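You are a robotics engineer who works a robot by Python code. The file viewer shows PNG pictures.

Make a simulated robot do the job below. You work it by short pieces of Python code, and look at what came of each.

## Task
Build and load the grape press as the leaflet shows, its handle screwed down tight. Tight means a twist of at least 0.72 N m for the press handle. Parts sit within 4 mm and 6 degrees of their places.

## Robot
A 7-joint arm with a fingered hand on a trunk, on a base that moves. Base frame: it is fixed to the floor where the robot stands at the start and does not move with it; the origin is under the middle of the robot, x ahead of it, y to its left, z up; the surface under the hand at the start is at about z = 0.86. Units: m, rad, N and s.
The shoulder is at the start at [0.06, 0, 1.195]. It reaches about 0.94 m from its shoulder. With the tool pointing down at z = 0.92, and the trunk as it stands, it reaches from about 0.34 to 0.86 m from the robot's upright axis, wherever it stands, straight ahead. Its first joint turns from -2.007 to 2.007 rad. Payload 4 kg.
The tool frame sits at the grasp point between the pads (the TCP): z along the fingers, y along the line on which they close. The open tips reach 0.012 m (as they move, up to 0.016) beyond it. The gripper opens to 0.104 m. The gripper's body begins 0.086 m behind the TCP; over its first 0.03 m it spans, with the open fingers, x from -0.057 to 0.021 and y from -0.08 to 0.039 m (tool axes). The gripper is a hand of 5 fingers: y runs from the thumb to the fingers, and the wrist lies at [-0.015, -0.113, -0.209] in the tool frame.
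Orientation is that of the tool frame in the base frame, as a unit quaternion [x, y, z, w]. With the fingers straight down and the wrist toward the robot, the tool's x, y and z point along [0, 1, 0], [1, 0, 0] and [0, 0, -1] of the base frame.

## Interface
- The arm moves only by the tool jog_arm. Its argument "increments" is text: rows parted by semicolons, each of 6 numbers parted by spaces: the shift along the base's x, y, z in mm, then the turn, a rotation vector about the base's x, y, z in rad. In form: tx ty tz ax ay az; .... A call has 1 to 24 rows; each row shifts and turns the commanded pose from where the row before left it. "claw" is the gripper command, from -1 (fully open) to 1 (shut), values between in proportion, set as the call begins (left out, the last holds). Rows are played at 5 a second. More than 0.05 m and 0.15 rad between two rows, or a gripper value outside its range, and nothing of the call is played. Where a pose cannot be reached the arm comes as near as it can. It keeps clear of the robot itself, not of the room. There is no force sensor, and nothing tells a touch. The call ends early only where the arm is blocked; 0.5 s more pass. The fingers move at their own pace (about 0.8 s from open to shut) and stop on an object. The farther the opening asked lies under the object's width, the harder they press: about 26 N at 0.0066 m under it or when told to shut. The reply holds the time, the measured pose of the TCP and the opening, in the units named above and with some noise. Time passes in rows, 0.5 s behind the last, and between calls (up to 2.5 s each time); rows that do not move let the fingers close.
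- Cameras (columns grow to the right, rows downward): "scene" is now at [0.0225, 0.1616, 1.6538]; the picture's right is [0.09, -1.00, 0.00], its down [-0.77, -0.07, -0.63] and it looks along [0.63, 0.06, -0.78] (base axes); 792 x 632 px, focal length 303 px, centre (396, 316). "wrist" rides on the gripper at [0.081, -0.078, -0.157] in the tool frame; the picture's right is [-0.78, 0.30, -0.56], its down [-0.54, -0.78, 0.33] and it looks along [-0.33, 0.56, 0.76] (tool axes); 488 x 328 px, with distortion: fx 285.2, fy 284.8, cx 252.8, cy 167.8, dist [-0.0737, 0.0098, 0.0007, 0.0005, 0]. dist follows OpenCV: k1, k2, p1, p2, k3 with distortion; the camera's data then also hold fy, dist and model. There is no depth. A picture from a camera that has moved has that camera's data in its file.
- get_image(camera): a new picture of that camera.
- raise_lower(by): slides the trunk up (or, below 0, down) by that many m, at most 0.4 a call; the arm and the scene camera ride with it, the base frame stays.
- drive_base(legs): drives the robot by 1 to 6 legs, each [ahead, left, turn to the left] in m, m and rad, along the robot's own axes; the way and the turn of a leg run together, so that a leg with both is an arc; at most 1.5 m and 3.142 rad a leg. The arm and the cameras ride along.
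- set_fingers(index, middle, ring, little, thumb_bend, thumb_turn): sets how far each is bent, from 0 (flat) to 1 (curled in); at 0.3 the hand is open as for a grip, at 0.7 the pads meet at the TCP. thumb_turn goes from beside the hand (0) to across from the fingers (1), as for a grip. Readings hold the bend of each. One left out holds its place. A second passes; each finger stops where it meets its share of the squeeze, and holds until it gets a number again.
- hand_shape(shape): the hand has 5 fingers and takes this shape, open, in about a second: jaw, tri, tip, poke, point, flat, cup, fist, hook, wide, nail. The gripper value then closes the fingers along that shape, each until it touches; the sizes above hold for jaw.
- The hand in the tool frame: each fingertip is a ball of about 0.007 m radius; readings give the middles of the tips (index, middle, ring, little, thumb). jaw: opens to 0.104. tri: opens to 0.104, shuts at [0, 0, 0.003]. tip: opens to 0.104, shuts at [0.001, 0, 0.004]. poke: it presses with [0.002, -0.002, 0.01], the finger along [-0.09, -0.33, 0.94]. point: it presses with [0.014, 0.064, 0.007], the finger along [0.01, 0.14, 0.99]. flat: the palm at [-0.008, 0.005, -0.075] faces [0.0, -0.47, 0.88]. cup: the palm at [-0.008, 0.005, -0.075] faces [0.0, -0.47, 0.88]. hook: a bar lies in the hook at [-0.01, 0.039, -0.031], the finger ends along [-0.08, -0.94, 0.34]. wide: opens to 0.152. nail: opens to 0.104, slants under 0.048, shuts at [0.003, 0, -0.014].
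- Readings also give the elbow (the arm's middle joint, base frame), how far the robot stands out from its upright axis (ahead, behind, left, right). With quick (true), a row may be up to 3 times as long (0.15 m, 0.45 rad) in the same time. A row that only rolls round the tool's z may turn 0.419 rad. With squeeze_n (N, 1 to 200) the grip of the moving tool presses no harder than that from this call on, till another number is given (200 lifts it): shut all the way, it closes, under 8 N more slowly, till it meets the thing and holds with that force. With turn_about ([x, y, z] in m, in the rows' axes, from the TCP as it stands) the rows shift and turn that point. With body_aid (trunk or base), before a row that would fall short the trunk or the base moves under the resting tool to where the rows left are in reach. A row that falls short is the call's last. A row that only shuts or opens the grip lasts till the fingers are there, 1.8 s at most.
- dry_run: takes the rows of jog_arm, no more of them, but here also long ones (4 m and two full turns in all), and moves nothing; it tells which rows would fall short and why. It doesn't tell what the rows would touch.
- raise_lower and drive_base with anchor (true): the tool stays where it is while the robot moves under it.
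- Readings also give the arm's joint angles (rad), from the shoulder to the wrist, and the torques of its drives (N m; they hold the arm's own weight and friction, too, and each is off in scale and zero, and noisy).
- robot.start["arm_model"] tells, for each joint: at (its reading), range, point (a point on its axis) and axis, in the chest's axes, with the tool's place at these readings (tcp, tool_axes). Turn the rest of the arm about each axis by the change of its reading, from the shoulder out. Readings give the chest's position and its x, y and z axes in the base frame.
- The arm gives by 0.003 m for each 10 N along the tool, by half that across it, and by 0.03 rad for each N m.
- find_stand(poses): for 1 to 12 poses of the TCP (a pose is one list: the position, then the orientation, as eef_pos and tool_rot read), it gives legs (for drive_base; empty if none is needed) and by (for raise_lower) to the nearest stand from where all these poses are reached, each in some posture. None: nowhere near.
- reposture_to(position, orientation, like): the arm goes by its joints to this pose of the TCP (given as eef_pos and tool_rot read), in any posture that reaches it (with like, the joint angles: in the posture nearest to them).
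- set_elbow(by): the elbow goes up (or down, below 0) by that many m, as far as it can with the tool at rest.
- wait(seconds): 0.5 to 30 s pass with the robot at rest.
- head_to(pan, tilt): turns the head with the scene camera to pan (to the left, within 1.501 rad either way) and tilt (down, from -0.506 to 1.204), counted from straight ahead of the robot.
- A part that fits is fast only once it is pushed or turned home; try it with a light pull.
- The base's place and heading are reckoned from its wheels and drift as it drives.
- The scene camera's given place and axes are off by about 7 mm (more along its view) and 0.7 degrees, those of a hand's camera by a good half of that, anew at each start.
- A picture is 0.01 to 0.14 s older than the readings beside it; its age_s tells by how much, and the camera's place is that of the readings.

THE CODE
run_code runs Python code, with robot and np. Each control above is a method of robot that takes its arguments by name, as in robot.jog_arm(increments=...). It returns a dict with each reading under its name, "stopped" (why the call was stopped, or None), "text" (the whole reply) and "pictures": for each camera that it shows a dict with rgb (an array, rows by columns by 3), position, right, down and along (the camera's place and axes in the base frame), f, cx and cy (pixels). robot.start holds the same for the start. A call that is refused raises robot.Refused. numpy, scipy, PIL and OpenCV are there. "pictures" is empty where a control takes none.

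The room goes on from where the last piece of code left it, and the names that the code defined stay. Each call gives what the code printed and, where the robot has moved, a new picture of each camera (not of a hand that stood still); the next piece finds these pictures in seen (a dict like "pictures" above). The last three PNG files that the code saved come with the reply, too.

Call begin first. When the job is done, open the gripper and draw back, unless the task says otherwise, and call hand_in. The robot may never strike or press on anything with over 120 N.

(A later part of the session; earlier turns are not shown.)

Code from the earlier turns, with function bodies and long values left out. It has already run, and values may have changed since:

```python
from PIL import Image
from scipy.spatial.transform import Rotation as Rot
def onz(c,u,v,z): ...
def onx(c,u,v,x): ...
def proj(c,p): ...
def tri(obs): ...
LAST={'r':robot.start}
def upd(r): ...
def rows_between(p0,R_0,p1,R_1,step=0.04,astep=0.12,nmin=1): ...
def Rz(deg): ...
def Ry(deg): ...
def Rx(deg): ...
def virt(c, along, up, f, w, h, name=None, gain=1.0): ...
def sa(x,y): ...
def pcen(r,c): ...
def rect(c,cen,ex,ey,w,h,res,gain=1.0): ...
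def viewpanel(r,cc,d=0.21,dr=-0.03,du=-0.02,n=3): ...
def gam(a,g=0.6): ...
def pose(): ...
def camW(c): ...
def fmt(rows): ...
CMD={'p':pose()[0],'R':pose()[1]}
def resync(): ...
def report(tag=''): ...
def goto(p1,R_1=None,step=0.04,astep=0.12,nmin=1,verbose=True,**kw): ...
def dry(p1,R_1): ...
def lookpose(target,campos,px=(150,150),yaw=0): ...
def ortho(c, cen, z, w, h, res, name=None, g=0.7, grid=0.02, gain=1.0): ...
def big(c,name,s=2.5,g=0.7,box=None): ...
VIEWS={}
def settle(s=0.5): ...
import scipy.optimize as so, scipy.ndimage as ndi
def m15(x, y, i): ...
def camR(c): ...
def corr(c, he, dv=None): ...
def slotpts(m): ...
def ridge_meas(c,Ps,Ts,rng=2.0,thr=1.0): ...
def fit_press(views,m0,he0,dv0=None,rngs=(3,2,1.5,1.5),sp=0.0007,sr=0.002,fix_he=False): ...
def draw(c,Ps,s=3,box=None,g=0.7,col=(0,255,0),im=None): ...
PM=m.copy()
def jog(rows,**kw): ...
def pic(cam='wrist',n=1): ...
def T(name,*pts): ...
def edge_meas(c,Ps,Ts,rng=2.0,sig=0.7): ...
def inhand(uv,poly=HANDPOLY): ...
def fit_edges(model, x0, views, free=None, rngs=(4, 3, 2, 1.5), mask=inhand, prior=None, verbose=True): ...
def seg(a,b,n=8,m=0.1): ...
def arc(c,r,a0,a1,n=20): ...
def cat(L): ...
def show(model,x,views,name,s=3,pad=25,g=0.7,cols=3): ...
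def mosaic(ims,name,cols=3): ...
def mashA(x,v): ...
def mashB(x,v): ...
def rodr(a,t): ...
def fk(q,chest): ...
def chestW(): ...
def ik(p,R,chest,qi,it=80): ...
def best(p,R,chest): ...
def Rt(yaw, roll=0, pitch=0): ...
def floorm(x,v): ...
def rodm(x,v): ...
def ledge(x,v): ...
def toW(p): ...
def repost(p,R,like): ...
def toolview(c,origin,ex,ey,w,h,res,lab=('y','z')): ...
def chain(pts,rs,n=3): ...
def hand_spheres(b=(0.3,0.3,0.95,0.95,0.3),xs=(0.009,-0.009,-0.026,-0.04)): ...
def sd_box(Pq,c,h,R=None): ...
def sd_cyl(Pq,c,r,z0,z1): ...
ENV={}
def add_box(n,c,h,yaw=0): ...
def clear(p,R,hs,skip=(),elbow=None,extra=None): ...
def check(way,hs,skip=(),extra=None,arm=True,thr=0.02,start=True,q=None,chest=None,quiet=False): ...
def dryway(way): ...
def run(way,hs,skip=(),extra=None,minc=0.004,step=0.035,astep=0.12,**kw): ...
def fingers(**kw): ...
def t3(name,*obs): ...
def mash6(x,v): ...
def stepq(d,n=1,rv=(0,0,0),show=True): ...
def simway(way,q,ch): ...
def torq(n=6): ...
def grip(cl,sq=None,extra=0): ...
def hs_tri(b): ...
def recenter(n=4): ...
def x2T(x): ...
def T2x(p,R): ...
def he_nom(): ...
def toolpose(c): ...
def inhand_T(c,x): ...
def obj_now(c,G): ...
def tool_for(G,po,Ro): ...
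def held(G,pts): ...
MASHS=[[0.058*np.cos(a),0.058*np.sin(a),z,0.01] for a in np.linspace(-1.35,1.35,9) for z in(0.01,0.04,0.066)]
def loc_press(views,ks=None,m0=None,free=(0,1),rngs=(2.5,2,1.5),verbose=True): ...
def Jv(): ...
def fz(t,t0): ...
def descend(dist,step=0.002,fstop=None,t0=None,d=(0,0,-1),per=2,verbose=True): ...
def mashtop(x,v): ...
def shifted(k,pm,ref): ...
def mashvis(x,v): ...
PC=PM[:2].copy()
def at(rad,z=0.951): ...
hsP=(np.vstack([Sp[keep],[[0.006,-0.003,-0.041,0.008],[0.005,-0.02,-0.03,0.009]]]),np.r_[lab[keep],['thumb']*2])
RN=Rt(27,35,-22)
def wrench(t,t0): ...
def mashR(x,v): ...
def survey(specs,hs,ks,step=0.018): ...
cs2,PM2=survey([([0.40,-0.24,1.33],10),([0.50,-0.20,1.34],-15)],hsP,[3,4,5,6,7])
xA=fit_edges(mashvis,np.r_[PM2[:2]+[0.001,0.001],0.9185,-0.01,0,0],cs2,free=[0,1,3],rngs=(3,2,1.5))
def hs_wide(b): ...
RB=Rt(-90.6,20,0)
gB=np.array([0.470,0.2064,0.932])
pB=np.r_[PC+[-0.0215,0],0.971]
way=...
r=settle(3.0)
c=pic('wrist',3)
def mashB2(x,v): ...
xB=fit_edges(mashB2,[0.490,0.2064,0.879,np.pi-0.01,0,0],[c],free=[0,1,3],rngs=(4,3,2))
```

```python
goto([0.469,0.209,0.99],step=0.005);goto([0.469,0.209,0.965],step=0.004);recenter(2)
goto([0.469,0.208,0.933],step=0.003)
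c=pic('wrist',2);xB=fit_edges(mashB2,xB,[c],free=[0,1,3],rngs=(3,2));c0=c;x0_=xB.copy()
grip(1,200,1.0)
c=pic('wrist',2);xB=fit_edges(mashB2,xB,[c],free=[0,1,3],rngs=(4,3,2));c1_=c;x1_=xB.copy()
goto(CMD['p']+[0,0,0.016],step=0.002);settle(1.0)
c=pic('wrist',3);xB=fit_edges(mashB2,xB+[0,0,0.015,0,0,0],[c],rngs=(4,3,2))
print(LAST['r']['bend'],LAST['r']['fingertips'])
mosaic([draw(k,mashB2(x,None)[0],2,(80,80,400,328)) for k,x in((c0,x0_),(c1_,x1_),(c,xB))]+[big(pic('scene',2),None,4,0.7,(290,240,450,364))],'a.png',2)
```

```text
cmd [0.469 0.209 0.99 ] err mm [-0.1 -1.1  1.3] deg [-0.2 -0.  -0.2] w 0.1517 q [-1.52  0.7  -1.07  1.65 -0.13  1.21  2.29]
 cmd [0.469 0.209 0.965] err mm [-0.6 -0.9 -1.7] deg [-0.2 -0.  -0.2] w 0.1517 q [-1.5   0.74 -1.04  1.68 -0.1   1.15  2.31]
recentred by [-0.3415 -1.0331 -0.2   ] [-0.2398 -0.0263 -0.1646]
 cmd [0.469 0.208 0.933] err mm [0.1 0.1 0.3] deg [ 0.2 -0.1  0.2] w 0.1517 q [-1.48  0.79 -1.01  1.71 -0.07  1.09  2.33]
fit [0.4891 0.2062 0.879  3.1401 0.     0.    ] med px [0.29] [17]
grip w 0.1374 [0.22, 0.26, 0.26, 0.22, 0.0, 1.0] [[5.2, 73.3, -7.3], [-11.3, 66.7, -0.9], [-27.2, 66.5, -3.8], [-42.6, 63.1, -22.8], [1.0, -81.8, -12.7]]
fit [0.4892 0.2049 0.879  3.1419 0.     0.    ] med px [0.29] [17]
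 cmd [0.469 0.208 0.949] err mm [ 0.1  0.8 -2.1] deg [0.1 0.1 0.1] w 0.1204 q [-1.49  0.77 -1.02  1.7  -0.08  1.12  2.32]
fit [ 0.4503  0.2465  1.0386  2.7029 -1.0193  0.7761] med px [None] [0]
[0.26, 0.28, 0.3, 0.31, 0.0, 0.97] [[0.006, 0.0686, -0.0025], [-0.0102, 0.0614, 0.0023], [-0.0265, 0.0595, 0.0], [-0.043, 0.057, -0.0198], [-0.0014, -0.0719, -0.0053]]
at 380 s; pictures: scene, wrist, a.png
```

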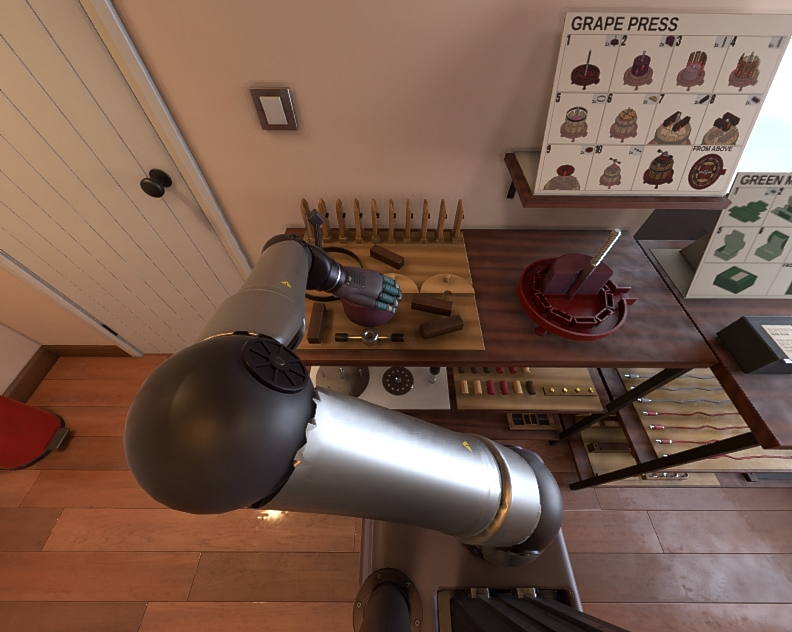

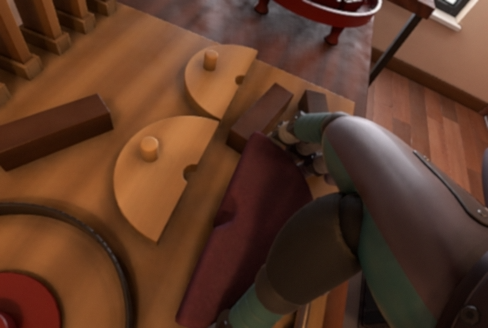

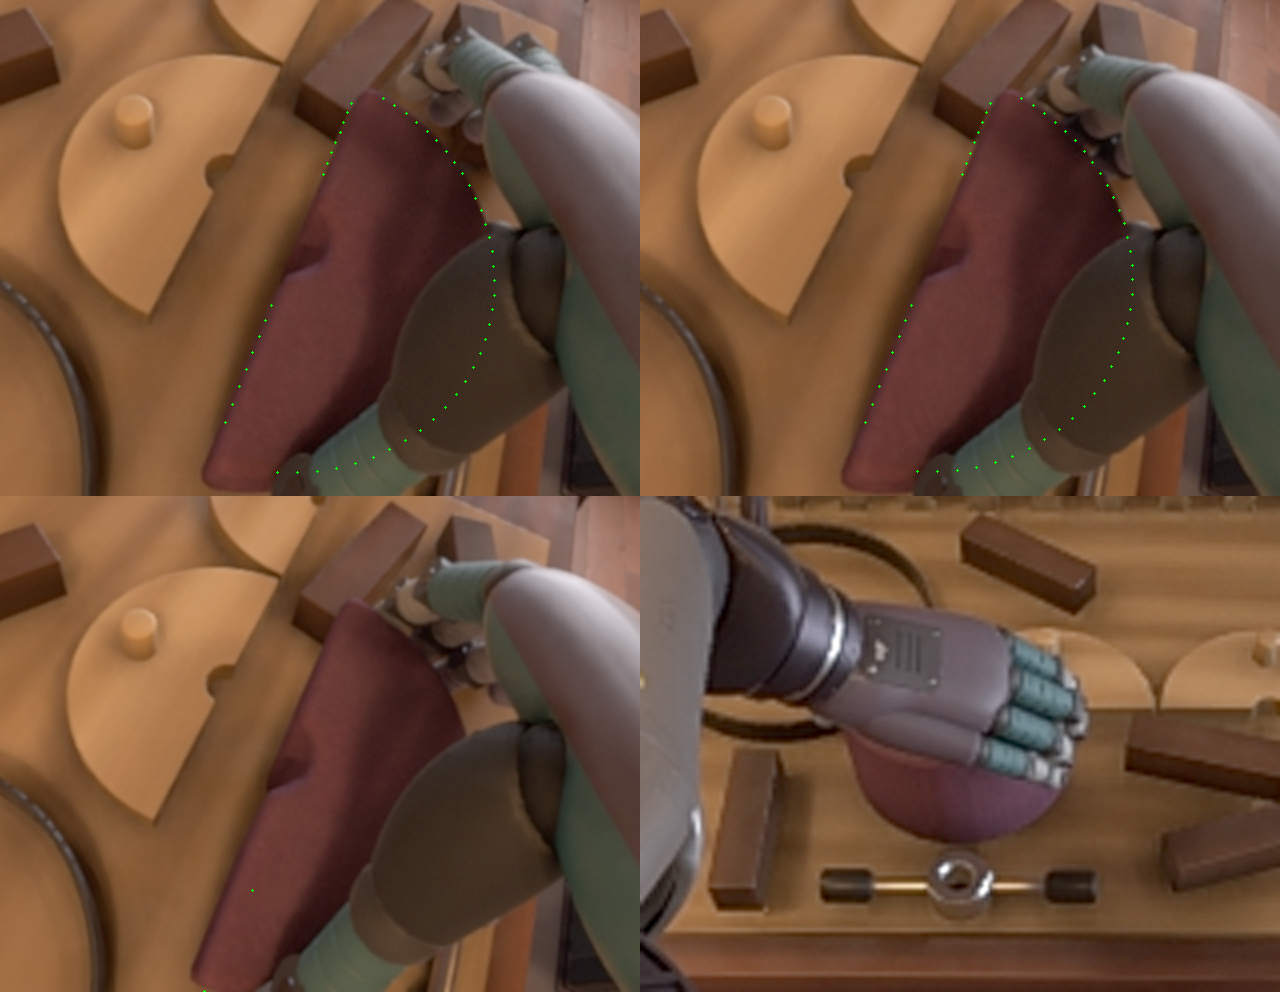

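```python
print(torq(3))
goto(CMD['p']+[0,0,-0.004],step=0.002,verbose=False);t0=np.array(LAST['r']['joint torques'])
descend(0.012,0.002,fstop=6,t0=t0)
c=pic('wrist',2);c0=c
grip(-1,None,2.0)
c=pic('wrist',2);xB=fit_edges(mashB2,x1_,[c],free=[0,1,3],rngs=(8,6,4,2))
mosaic([big(c0,None,2,0.7,(80,80,400,328)),draw(c,mashB2(xB,None)[0],2,(80,80,400,328))],'a.png',2);report()
```

```text
[ -0.3633 -10.8367  -7.1233  -6.08    -1.47     0.2     -0.0433]
descent (mm,F,dz): [(2.0, 4.2, np.float64(1.7)), (4.0, 7.0, np.float64(2.4))]
grip w 0.1515 [0.14, 0.16, 0.13, 0.0, 0.0, 1.0] [[5.8, 82.4, -15.4], [-11.3, 83.0, -13.8], [-27.1, 83.9, -17.1], [-45.7, 77.8, -38.1], [-0.1, -84.4, -14.8]]
fit [0.4894 0.2654 0.879  0.1281 0.     0.    ] med px [0.51] [11]
 cmd [0.469 0.208 0.941] err mm [-0.2 -0.1 -0.1] deg [ 0.2 -0.   0. ] w 0.1515 q [-1.49  0.78 -1.02  1.7  -0.08  1.11  2.32]
at 387 s; pictures: scene, wrist, a.png
```

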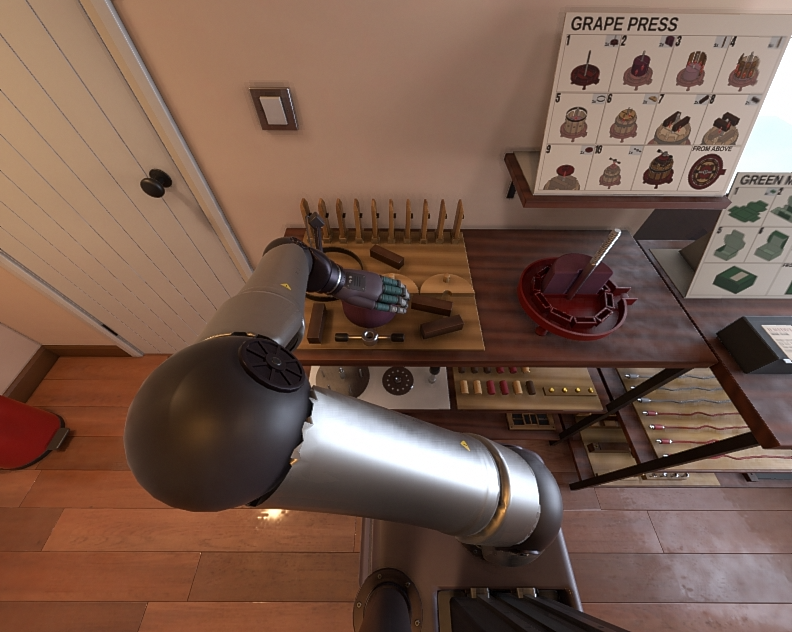

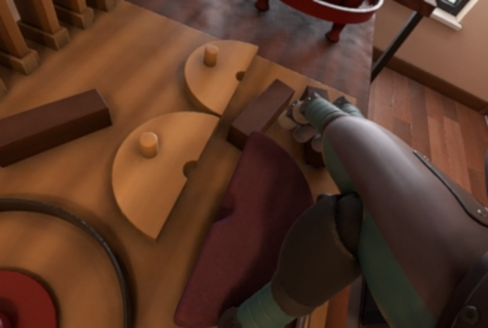

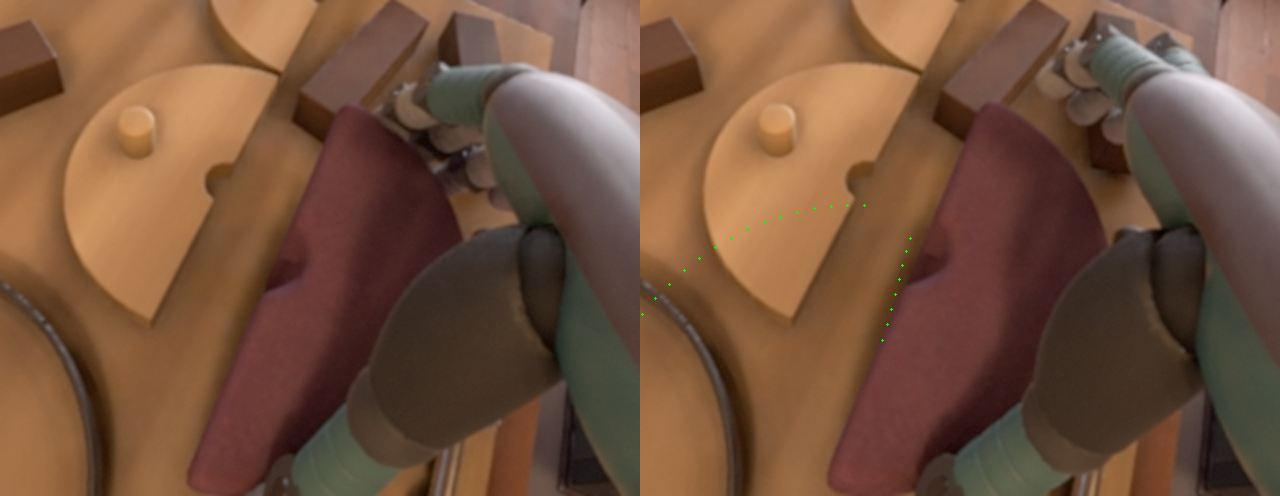

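```python
PR6=[0.004,0.004,0.004,0.06,0.06,0.06]
xB=fit_edges(mashB2,x1_+[0.003,0.003,0,0,0,0],[c],free=[0,1,3],rngs=(5,4,3,2),prior=PR6);c0=c;x0_=xB.copy()
def grip(cl,sq=None,extra=0,still=True):
    kw={} if sq is None else dict(squeeze_n=sq)
    r=jog([np.zeros(6)],claw=cl,**kw)
    if extra: r=settle(extra)
    if still:
        for i in range(6):
            a=np.array(r['fingertips'])[[0,1,4]];r=settle(0.6)
            if np.abs(np.array(r['fingertips'])[[0,1,4]]-a).max()<0.0012: break
    print('grip w',r['gripper_width'],r['bend'],np.round(np.array(r['fingertips'])*1000,1).tolist());return r
goto([xB[0]-0.0205,xB[1],0.941],step=0.002);goto([xB[0]-0.0205,xB[1],0.930],step=0.003)
grip(1,200,2.0)
c=pic('wrist',2);xB=fit_edges(mashB2,xB,[c],free=[0,1,3],rngs=(4,3,2),prior=PR6);c1_=c;x1_=xB.copy()
goto(CMD['p']+[0,0,0.016],step=0.002);settle(1.0)
c=pic('wrist',3);xB=fit_edges(mashB2,xB+[0,0,0.014,0,0,0],[c],rngs=(4,3,2),prior=PR6)
print(LAST['r']['bend'],LAST['r']['fingertips'])
mosaic([draw(k,mashB2(x,None)[0],2,(80,80,400,328)) for k,x in((c0,x0_),(c1_,x1_),(c,xB))]+[big(pic('scene',2),None,4,0.7,(290,240,450,364))],'a.png',2)
```

```text
fit [0.4946 0.2092 0.879  3.1314 0.     0.    ] med px [0.17] [17]
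 cmd [0.4741 0.2092 0.941 ] err mm [-1.5  0.4  0.1] deg [ 0.2 -0.   0. ] w 0.1515 q [-1.48  0.79 -1.01  1.69 -0.07  1.11  2.32]
 cmd [0.4741 0.2092 0.93  ] err mm [0.  0.5 4.8] deg [ 0.9 -0.1  0.3] w 0.1516 q [-1.47  0.79 -1.    1.69 -0.06  1.08  2.32]
grip w 0.1405 [0.21, 0.26, 0.26, 0.21, 0.0, 1.0] [[5.3, 73.9, -8.1], [-10.5, 68.2, -1.1], [-27.6, 66.5, -4.0], [-43.3, 63.6, -23.6], [0.7, -83.1, -14.3]]
fit [0.4948 0.2094 0.879  3.1314 0.     0.    ] med px [0.13] [16]
 cmd [0.4741 0.2092 0.946 ] err mm [-0.6  0.6 -1.8] deg [0.2 0.1 0. ] w 0.1199 q [-1.48  0.78 -1.02  1.68 -0.08  1.12  2.31]
fit [ 0.4966  0.2101  0.8923  3.1406 -0.0024  0.0276] med px [0.26] [14]
[0.25, 0.28, 0.3, 0.31, 0.0, 0.97] [[0.0057, 0.0699, -0.0027], [-0.011, 0.0633, 0.0031], [-0.0274, 0.0594, 0.0003], [-0.0423, 0.0567, -0.019], [0.0004, -0.0699, -0.004]]
at 397 s; pictures: scene, wrist, a.png
```

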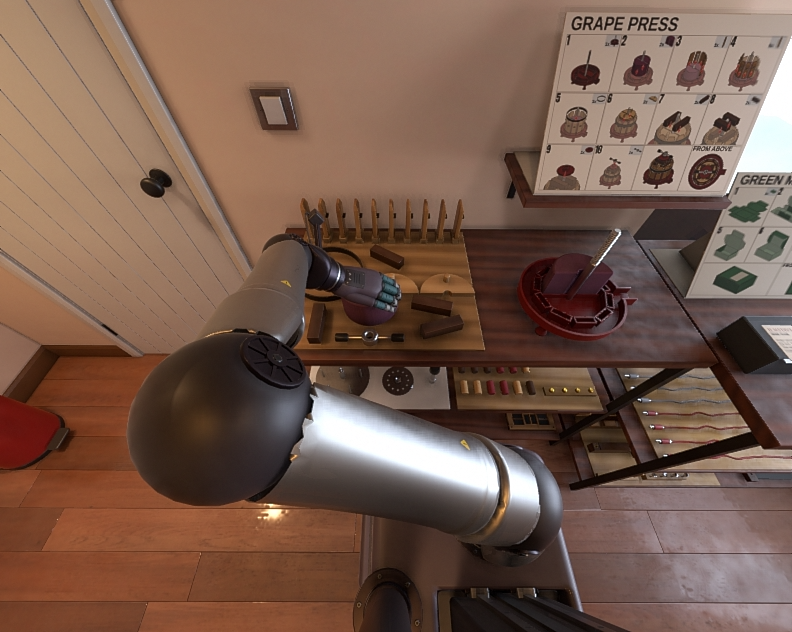

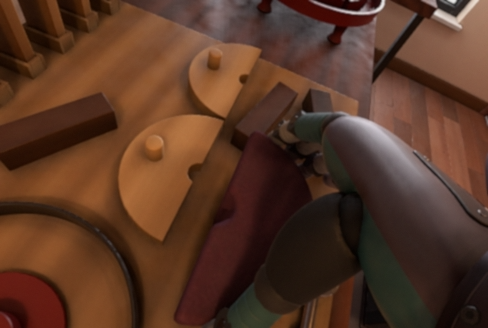

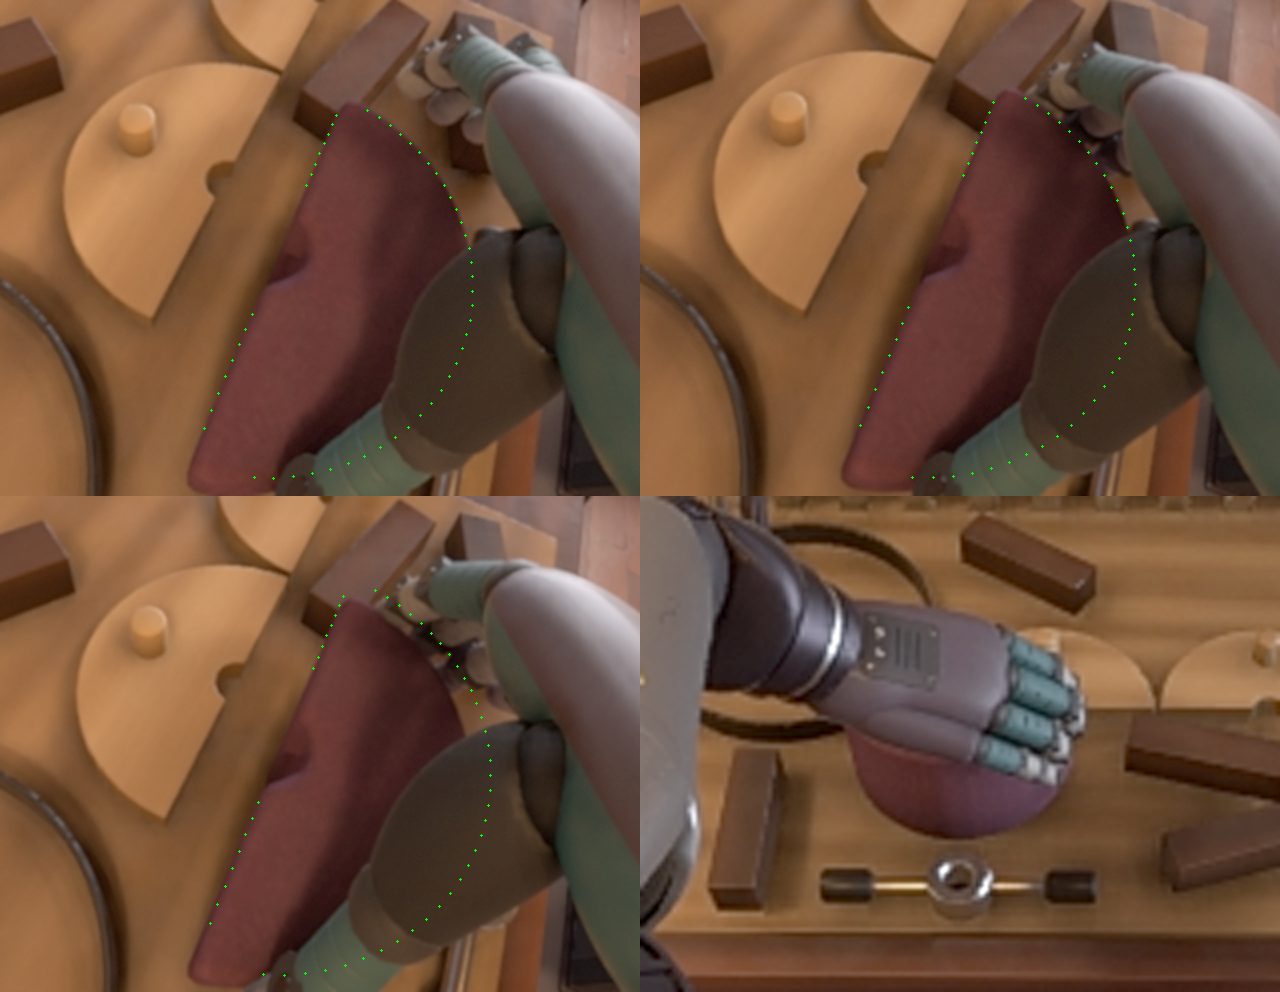

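```python
t_hold=torq(3)
descend(0.010,0.002,fstop=5,t0=t_hold)
grip(-1,None,1.0)
c=pic('wrist',2);xB=fit_edges(mashB2,x1_+[0.004,0.002,0,0,0,0],[c],free=[0,1,3],rngs=(5,4,3,2),prior=PR6);c0=c;x0_=xB.copy()
goto([xB[0]-0.0205,xB[1]+0.007,0.942],step=0.002);t0=np.array(LAST['r']['joint torques'])
descend(0.012,0.002,fstop=3)
grip(1,200,1.5)
c=pic('wrist',2);xB=fit_edges(mashB2,xB,[c],free=[0,1,3],rngs=(4,3,2),prior=PR6);c1_=c;x1_=xB.copy();report()
mosaic([draw(k,mashB2(x,None)[0],2,(80,80,400,328)) for k,x in((c0,x0_),(c1_,x1_))],'a.png',2)
```

```text
descent (mm,F,dz): [(2.0, 3.7, np.float64(-0.2)), (4.0, 7.5, np.float64(0.7))]
grip w 0.1514 [0.14, 0.16, 0.13, 0.0, 0.0, 1.0] [[5.7, 82.5, -14.2], [-11.2, 82.5, -12.9], [-26.9, 82.6, -17.2], [-46.5, 77.7, -37.1], [0.2, -84.4, -15.2]]
fit [0.499  0.2095 0.879  3.1187 0.     0.    ] med px [0.25] [17]
 cmd [0.4785 0.2165 0.942 ] err mm [ 0.  -1.1 -0.9] deg [ 0.2 -0.   0. ] w 0.1514 q [-1.46  0.8  -1.    1.66 -0.06  1.13  2.32]
descent (mm,F,dz): [(2.0, -0.0, np.float64(-0.2)), (4.0, -0.0, np.float64(-0.5)), (6.0, -0.0, np.float64(-0.3)), (8.0, 0.1, np.float64(0.5)), (10.0, -0.5, np.float64(-0.3)), (12.0, -0.1, np.float64(0.0))]
grip w 0.1258 [0.23, 0.26, 0.25, 0.22, 0.0, 0.99] [[6.0, 72.0, -7.0], [-11.6, 65.9, 0.3], [-27.2, 67.1, -3.1], [-43.7, 63.1, -22.9], [0.2, -67.9, -4.3]]
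fit [0.5008 0.2114 0.879  3.1161 0.     0.    ] med px [0.24] [17]
 cmd [0.4785 0.2165 0.93  ] err mm [-1.9 -2.   1.8] deg [-1.1 -0.  -0.1] w 0.1258 q [-1.46  0.83 -1.    1.66 -0.06  1.12  2.33]
at 412 s; pictures: scene, wrist, a.png
```

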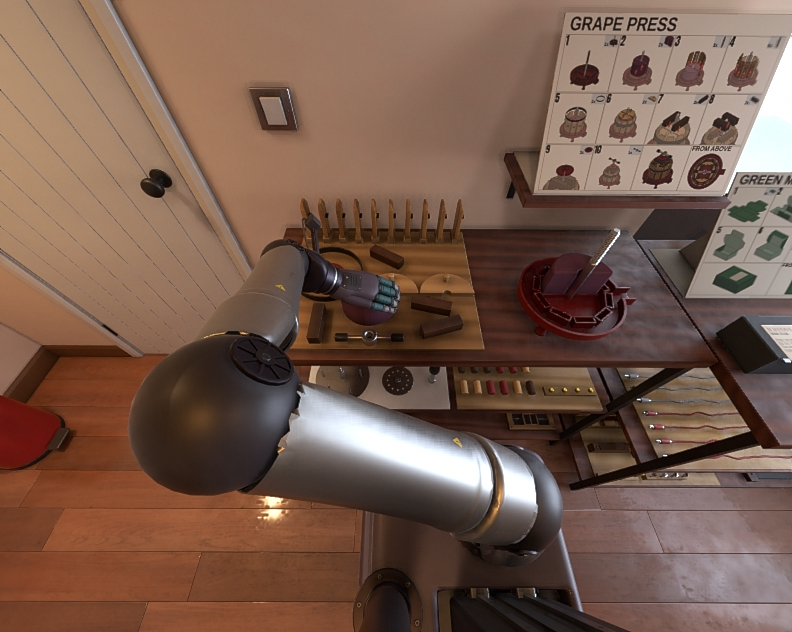

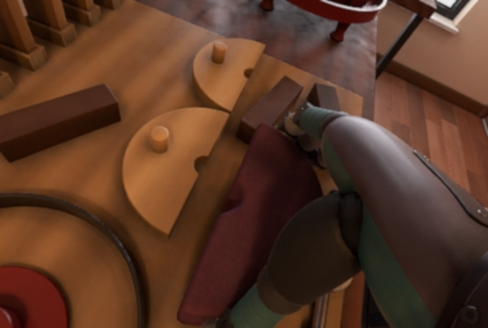

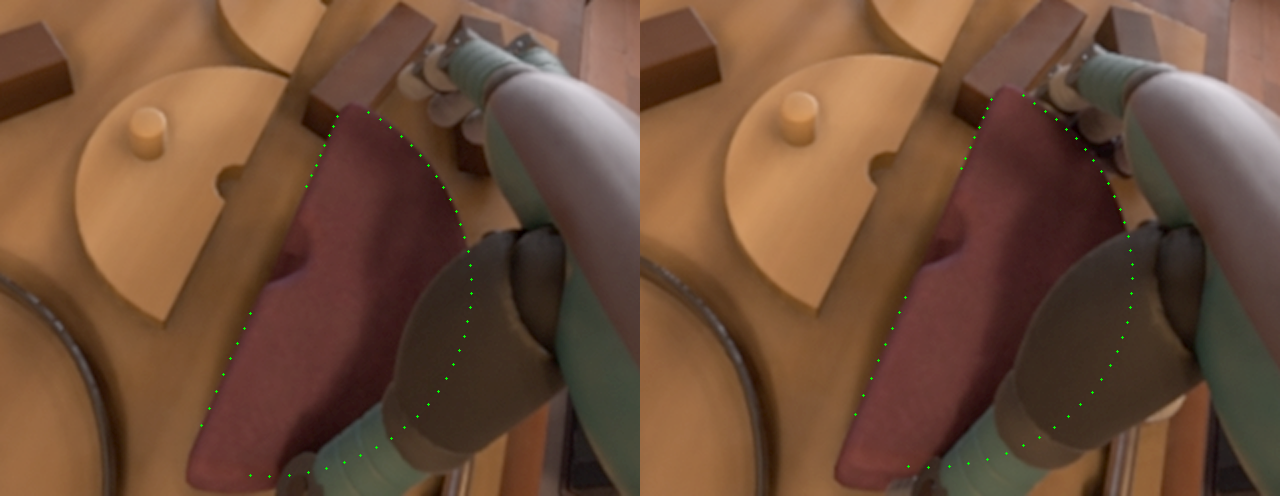

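```python
def mashB3(x,v):
    R=Rot.from_rotvec([x[4],x[5],0])*Rot.from_rotvec([0,0,x[3]]);Rr=0.067;H=0.0757;g=0.001
    c=np.array([0,0,H]);cb=np.zeros(3);e=np.array([1.,0,0]);t=np.array([0,1.,0])
    L=[arc(c,Rr,0.6,1.5,20),arc(c,Rr,-1.5,-1.3,5)]
    for s in(-1,1): L.append(seg(c+g*e+s*0.016*t,c+g*e+s*0.064*t,12))
    Ps,Ts=cat(L);return R.apply(Ps)+x[:3],R.apply(Ts)
ims=[]
for dz in(0.008,0.008,0.012):
    goto(CMD['p']+[0,0,dz],step=0.002);r=settle(1.0);c=pic('wrist',2);print(r['bend'],np.round(np.array(r['fingertips'])[[0,1,2,4]]*1000,1).tolist(),r['joint torques'])
    ims.append(big(c,None,2,0.7,(80,80,400,328)))
S2=pic('scene',2);ims.append(big(S2,None,4,0.7,(290,240,450,364)))
mosaic(ims,'a.png',2)
```

```text
cmd [0.4785 0.2165 0.938 ] err mm [-0.2 -0.2 -1.5] deg [ 0.1 -0.   0. ] w 0.1242 q [-1.46  0.81 -1.    1.66 -0.06  1.12  2.32]
[0.24, 0.27, 0.25, 0.22, 0.0, 0.98] [[6.4, 70.1, -6.7], [-10.5, 63.7, 1.9], [-27.2, 67.1, -3.1], [-0.6, -69.9, -4.1]] [-0.27, -11.36, -7.64, -5.69, -1.52, 0.19, -0.07]
 cmd [0.4785 0.2165 0.946 ] err mm [-1.9  1.7 -0.6] deg [ 0.1 -0.   0. ] w 0.1232 q [-1.46  0.8  -1.01  1.65 -0.07  1.13  2.31]
[0.24, 0.27, 0.25, 0.22, 0.0, 0.98] [[6.4, 70.1, -6.7], [-10.5, 63.7, 1.9], [-27.2, 67.1, -3.1], [-0.1, -70.4, -3.6]] [-0.65, -11.22, -7.22, -5.8, -1.49, 0.21, -0.05]
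 cmd [0.4785 0.2165 0.958 ] err mm [-0.1  0.7 -2. ] deg [ 0.1 -0.   0. ] w 0.1231 q [-1.47  0.78 -1.02  1.64 -0.08  1.16  2.3 ]
[0.24, 0.27, 0.25, 0.22, 0.0, 0.98] [[6.4, 70.1, -6.7], [-10.5, 63.7, 1.9], [-27.2, 67.1, -3.1], [-0.2, -68.9, -3.2]] [-0.29, -11.11, -7.18, -6.26, -1.54, 0.15, -0.04]
at 420 s; pictures: scene, wrist, a.png
```

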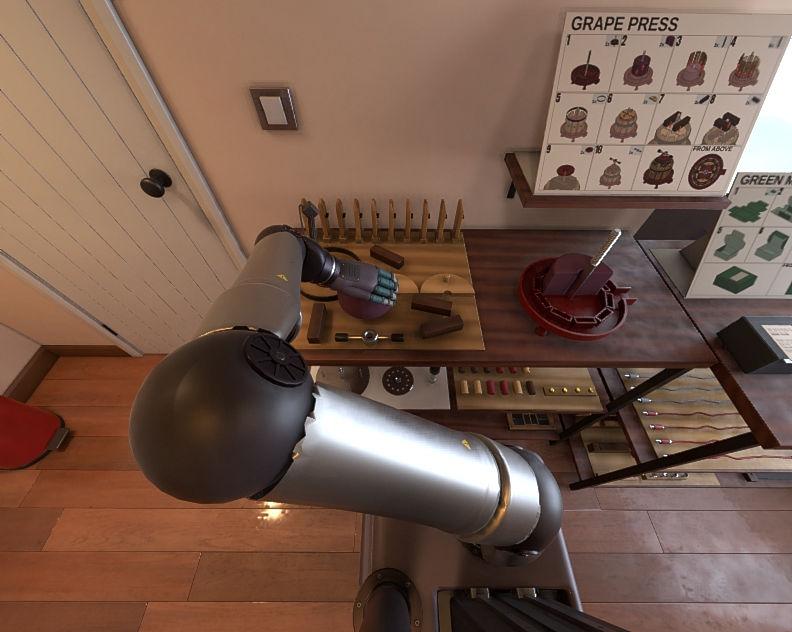

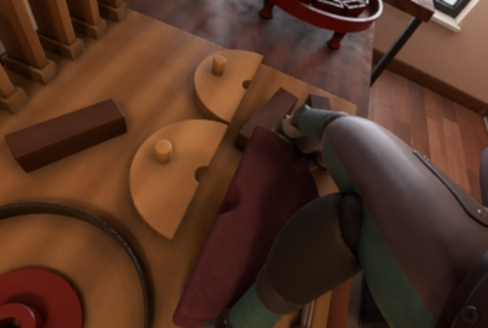

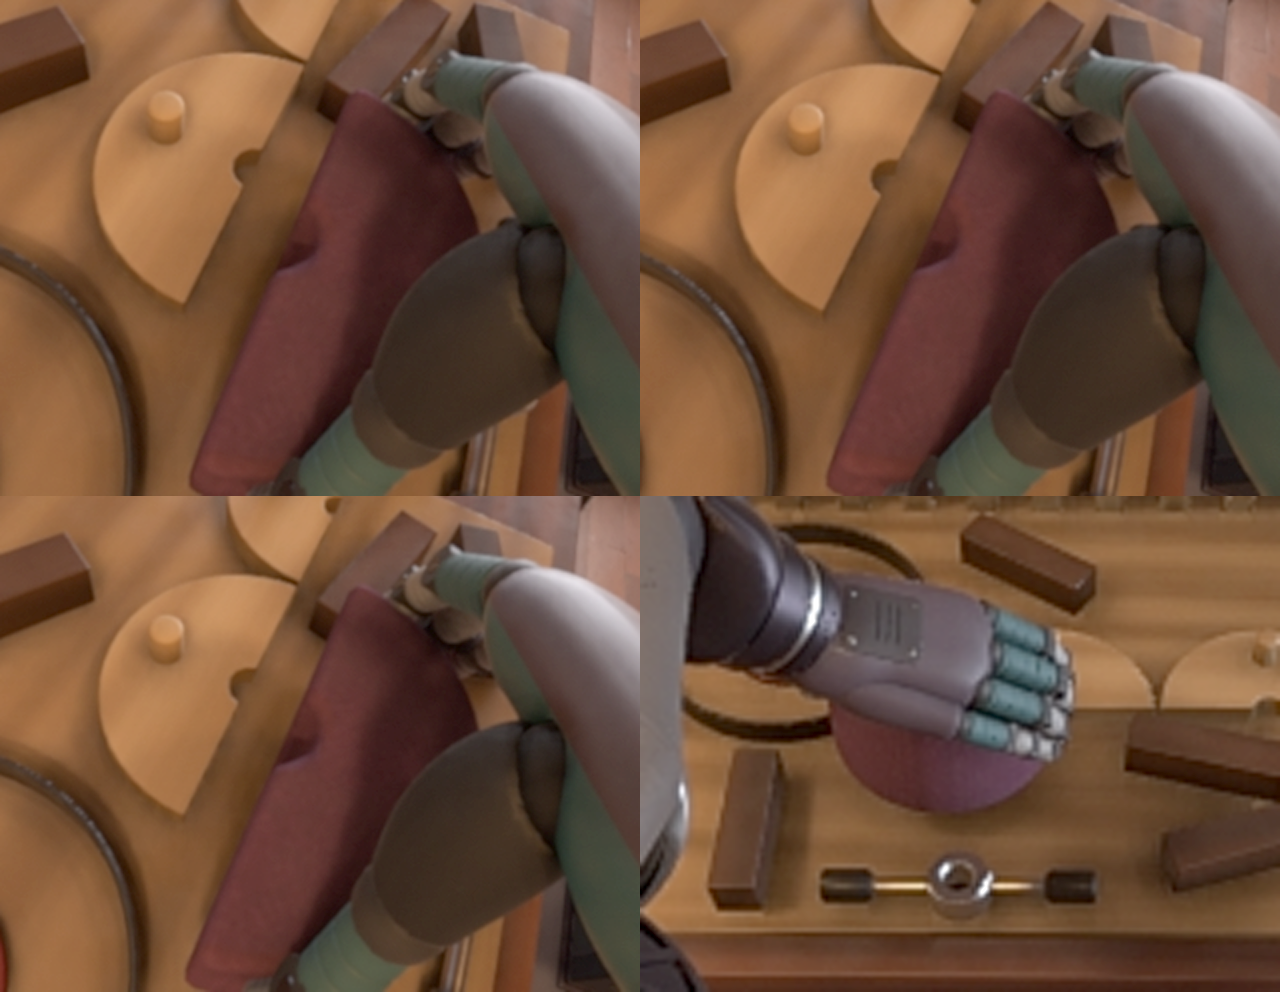

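```python
S2=pic('scene',4)
KP={'hub':[0.3969,0.2066,0.8945],'boss':[0.603,0.3288,0.8946],'knob2':[0.5699,0.0115,0.9068],'rodtop':[0.4928,-0.2755,1.1153],'board_br':[0.3742,-0.059,0.8804],'lug6':[0.7571,0.1,0.9555],'lug5':[0.7578,0.1486,0.9542]}
a=draw(S2,np.array(list(KP.values())),4,(270,190,640,360));a=draw(S2,slotpts(PM)[0],4,(270,190,640,360),im=a,col=(255,255,0))
Image.fromarray(a).save('a.png');print({k:((proj(S2,v)[0]-[270,190]+0.5)*4-0.5).round(0).tolist() for k,v in KP.items()})
```

```text
{'hub': [422.0, 581.0], 'boss': [256.0, 324.0], 'knob2': [728.0, 349.0], 'rodtop': [1403.0, 172.0], 'board_br': [877.0, 627.0], 'lug6': [587.0, 109.0], 'lug5': [519.0, 110.0]}
at 420 s; pictures: a.png
```

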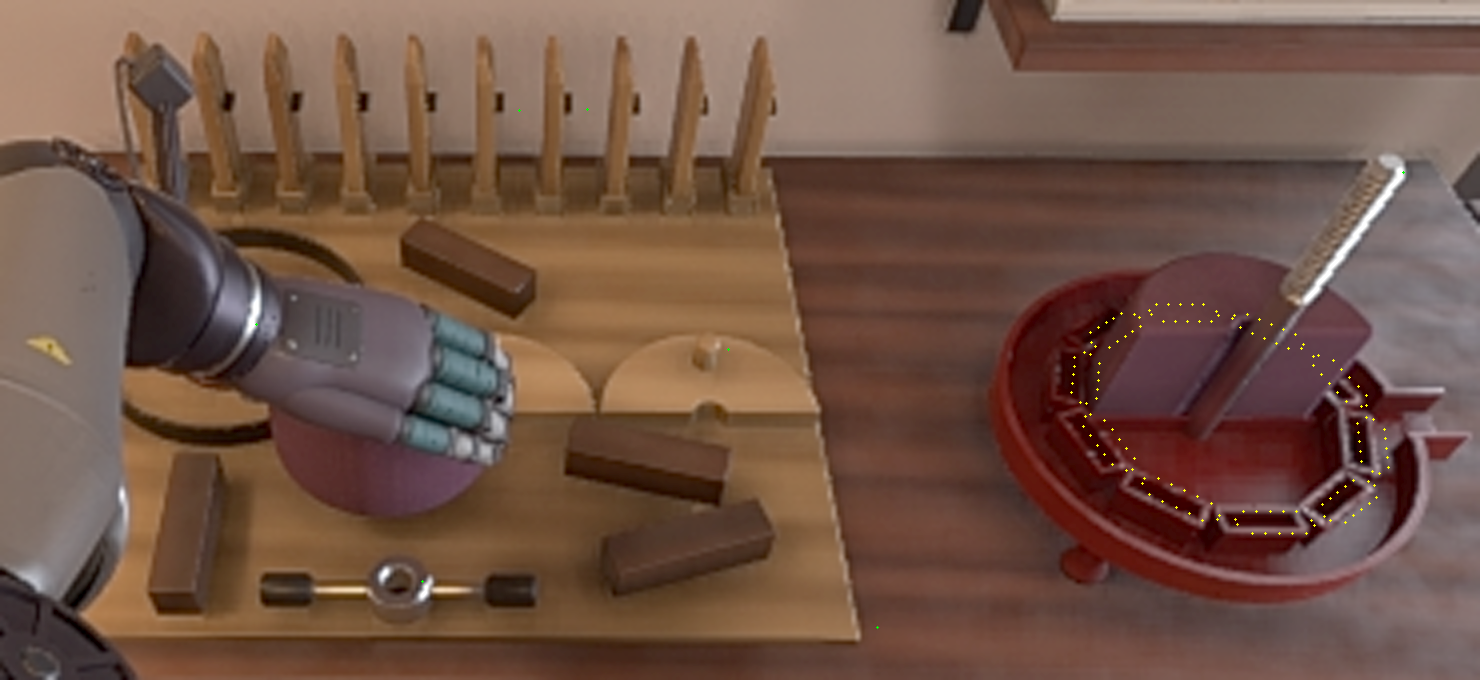

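```python
obs={'hub':(399,578),'knob2':(707,344),'rodtop':(1390,163),'board_br':(860,639),'lug6':(568,102),'lug5':(500,102)}
O=np.array([((np.array(v)+0.5)/4-0.5+[270,190]) for v in obs.values()]);X=np.array([KP[k] for k in obs])
SE=np.zeros(6)
for it in range(4):
    Ps,Ts=slotpts(PM);q,nn,ok,w=ridge_meas(corr(S2,SE),Ps,Ts,1.0);ok&=np.isin(np.arange(140)//14,[4,5,6,7])&(it>0)
    def res(h):
        v=corr(S2,h);return np.r_[((proj(v,X)-O)/0.7).ravel(),((proj(v,Ps)-q)*nn).sum(1)[ok]/0.7,h[:3]/0.007,h[3:]/0.012]
    SE=so.least_squares(res,SE).x
print(SE,(proj(corr(S2,SE),X)-O).round(1).tolist())
def spic(n=3): return corr(pic('scene',n),SE)
S2=corr(S2,SE);c=pic('wrist',3)
def mashB4(x,v):
    if 'raw' in v: return mashB3(x,v)
    R=Rot.from_rotvec([x[4],x[5],0])*Rot.from_rotvec([0,0,x[3]]);Ps,Ts=cat([arc(np.array([0,0,0.002]),0.067,-1.0,0.9,30)]);return R.apply(Ps)+x[:3],R.apply(Ts)
xB=fit_edges(mashB4,x1_+[0,0.005,0.026,0,0,0],[c,S2],rngs=(4,3,2,1.5),prior=PR6)
mosaic([draw(c,mashB4(xB,c)[0],2.5,(80,80,400,328)),draw(S2,mashB4(xB,S2)[0],5,(290,240,450,364))],'a.png',2)
```

```text
[ 0.0066 -0.0005  0.0114 -0.0015  0.0088  0.0025] [[0.0, 0.8], [0.6, 0.3], [-0.0, 0.3], [0.0, -2.9], [-0.3, 0.1], [-0.4, 0.3]]
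fit [ 0.5013  0.2177  0.9029  3.1181 -0.0067  0.0143] med px [0.2, 0.01] [31, 30]
at 420 s; pictures: a.png
```

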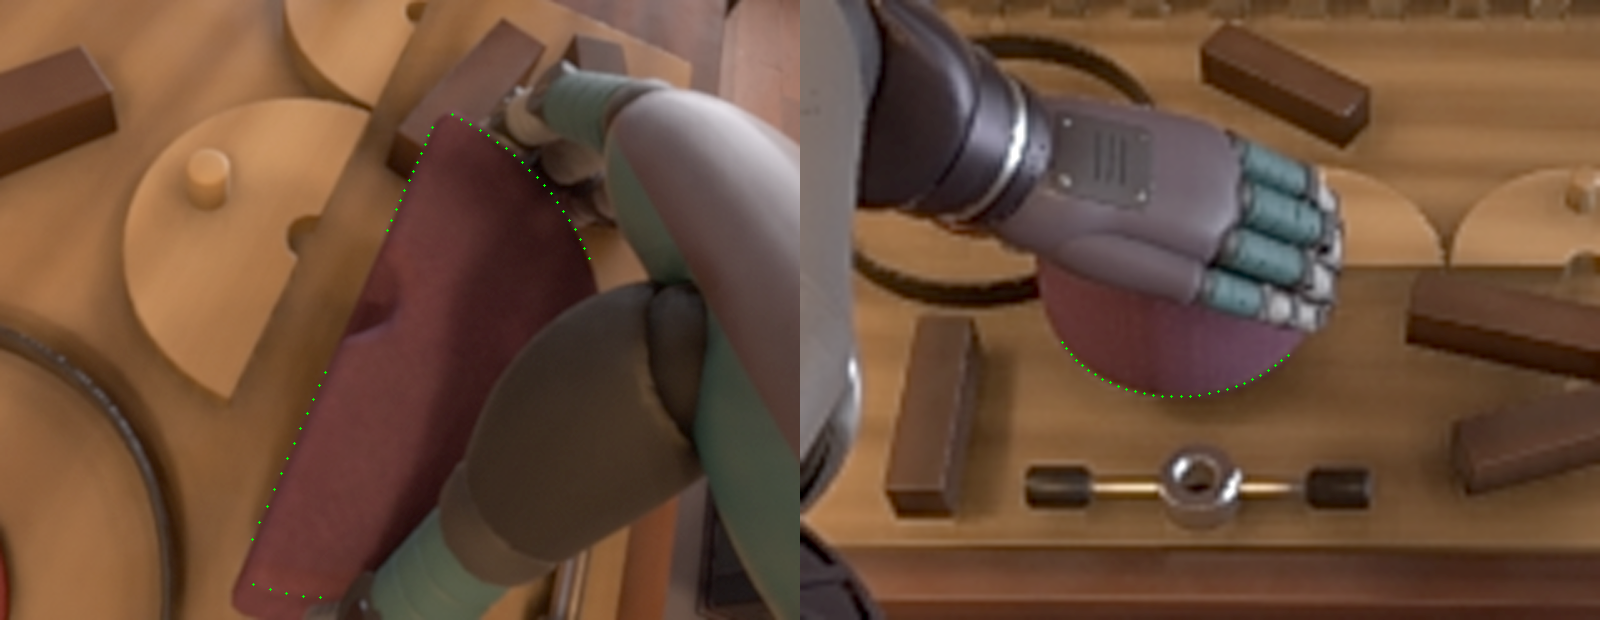

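```python
def mshape(x,v):
    cx,cy,zt,yaw,R,g=x;e=np.array([np.cos(yaw),np.sin(yaw),0]);t=np.array([-e[1],e[0],0]);c=np.array([cx,cy,zt])
    L=[arc(c,R,yaw-1.42,yaw+1.42,50)]
    for s in(-1,1): L.append(seg(c+g*e+s*0.018*t,c+g*e+s*0.062*t,10))
    return cat(L)
xs_=fit_edges(mshape,[0.49,0.2064,0.954,3.13,0.068,0.002],[VIEWS['b6']],free=[0,1,3,4,5],rngs=(3,2,1.5))
show(mshape,xs_,[VIEWS['b6']],'a.png',5)
```

```text
fit [0.4918 0.2063 0.954  3.1297 0.0688 0.0032] med px [0.04] [68]
at 420 s; pictures: a.png
```

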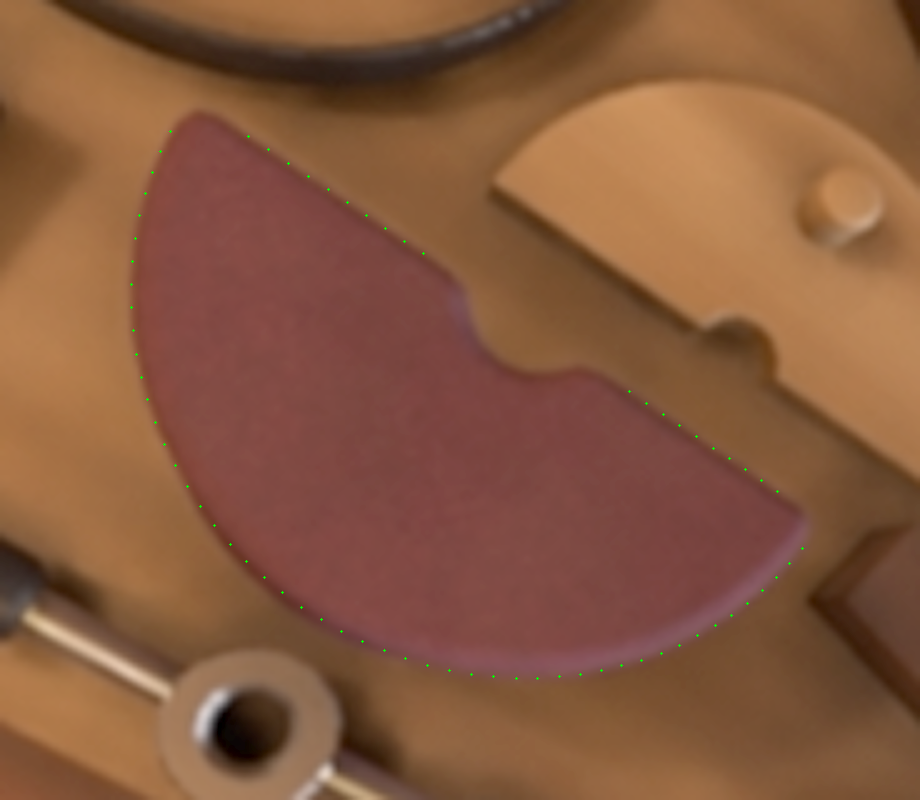

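```python
def mashT(x,v):
    R=Rot.from_rotvec([x[4],x[5],0])*Rot.from_rotvec([0,0,x[3]]);Rr=0.0688;H=0.075;g=0.0032
    c=np.array([0,0,H]);e=np.array([1.,0,0]);t=np.array([0,1.,0])
    if 'raw' in v:
        L=[arc(c,Rr,0.6,1.45,20),arc(c,Rr,-1.47,-1.3,6)]
        for s in(-1,1): L.append(seg(c+g*e+s*0.016*t,c+g*e+s*0.064*t,12))
    else: L=[arc(np.array([0,0,0.002]),Rr,-1.0,0.9,30)]
    Ps,Ts=cat(L);return R.apply(Ps)+x[:3],R.apply(Ts)
xB=fit_edges(mashT,xB+[0.002,0.001,0.003,0,0.02,0],[c,S2],rngs=(5,4,3,2,1.5),prior=PR6)
mosaic([draw(c,mashT(xB,c)[0],2.5,(80,80,400,328)),draw(S2,mashT(xB,S2)[0],5,(290,240,450,364))],'a.png',2)
G=inhand_T(c,xB);ex=held(G,np.array(MASHS)+[0.002,0,0,0])
YB=np.degrees(PM[3])+180
pw=[tool_for(G,p,Rz(YB)) for p in([0.50,0.21,0.95],[0.48,-0.08,0.955],[PC[0]-0.022,PC[1]+0.06,0.955],[PC[0]-0.018,PC[1],0.955])]
run(pw[:1],hs_wide(0.25),extra=ex,step=0.006,astep=0.03)
run(pw[1:2],hs_wide(0.25),extra=ex,step=0.012)
c=pic('wrist',3);S2=spic();x2=fit_edges(mashT,obj_now(c,G),[c],rngs=(3,2,1.5),prior=PR6);print(obj_now(c,G),LAST['r']['gripper_width'])
mosaic([draw(c,mashT(x2,c)[0],2.5,(80,80,400,328)),draw(S2,mashT(x2,S2)[0],4,(420,200,620,355))],'b.png',2)
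```

```text
fit [0.5042 0.2183 0.9024 3.1177 0.016  0.0046] med px [0.22, 0.02] [29, 30]
clearance: {} ik err 0.0000 margin 0.43 minq6 1.16 q [-1.53  0.72 -1.12  1.61 -0.11  1.24  2.23]
 cmd [0.4743 0.2098 1.0049] err mm [-0.5  0.2 -1.1] deg [0.3 0.3 0.3] w 0.1231 q [-1.52  0.69 -1.08  1.62 -0.14  1.23  2.26]
clearance: {} ik err 0.0000 margin 0.40 minq6 0.69 q [-1.43  0.44 -1.56  2.11 -0.34  0.69  1.87]
 cmd [ 0.4543 -0.0802  1.0099] err mm [-0.6 -1.1 -0.2] deg [0.3 0.3 0.3] w 0.1231 q [-1.44  0.32 -1.51  2.11 -0.51  0.74  2.  ]
fit [ 0.4786 -0.0789  0.9536  3.1393  0.0098  0.022 ] med px [0.18] [33]
[ 0.4792 -0.0799  0.9545  3.1352  0.0052  0.0064] 0.1231
at 428 s; pictures: scene, wrist, a.png, b.png
```

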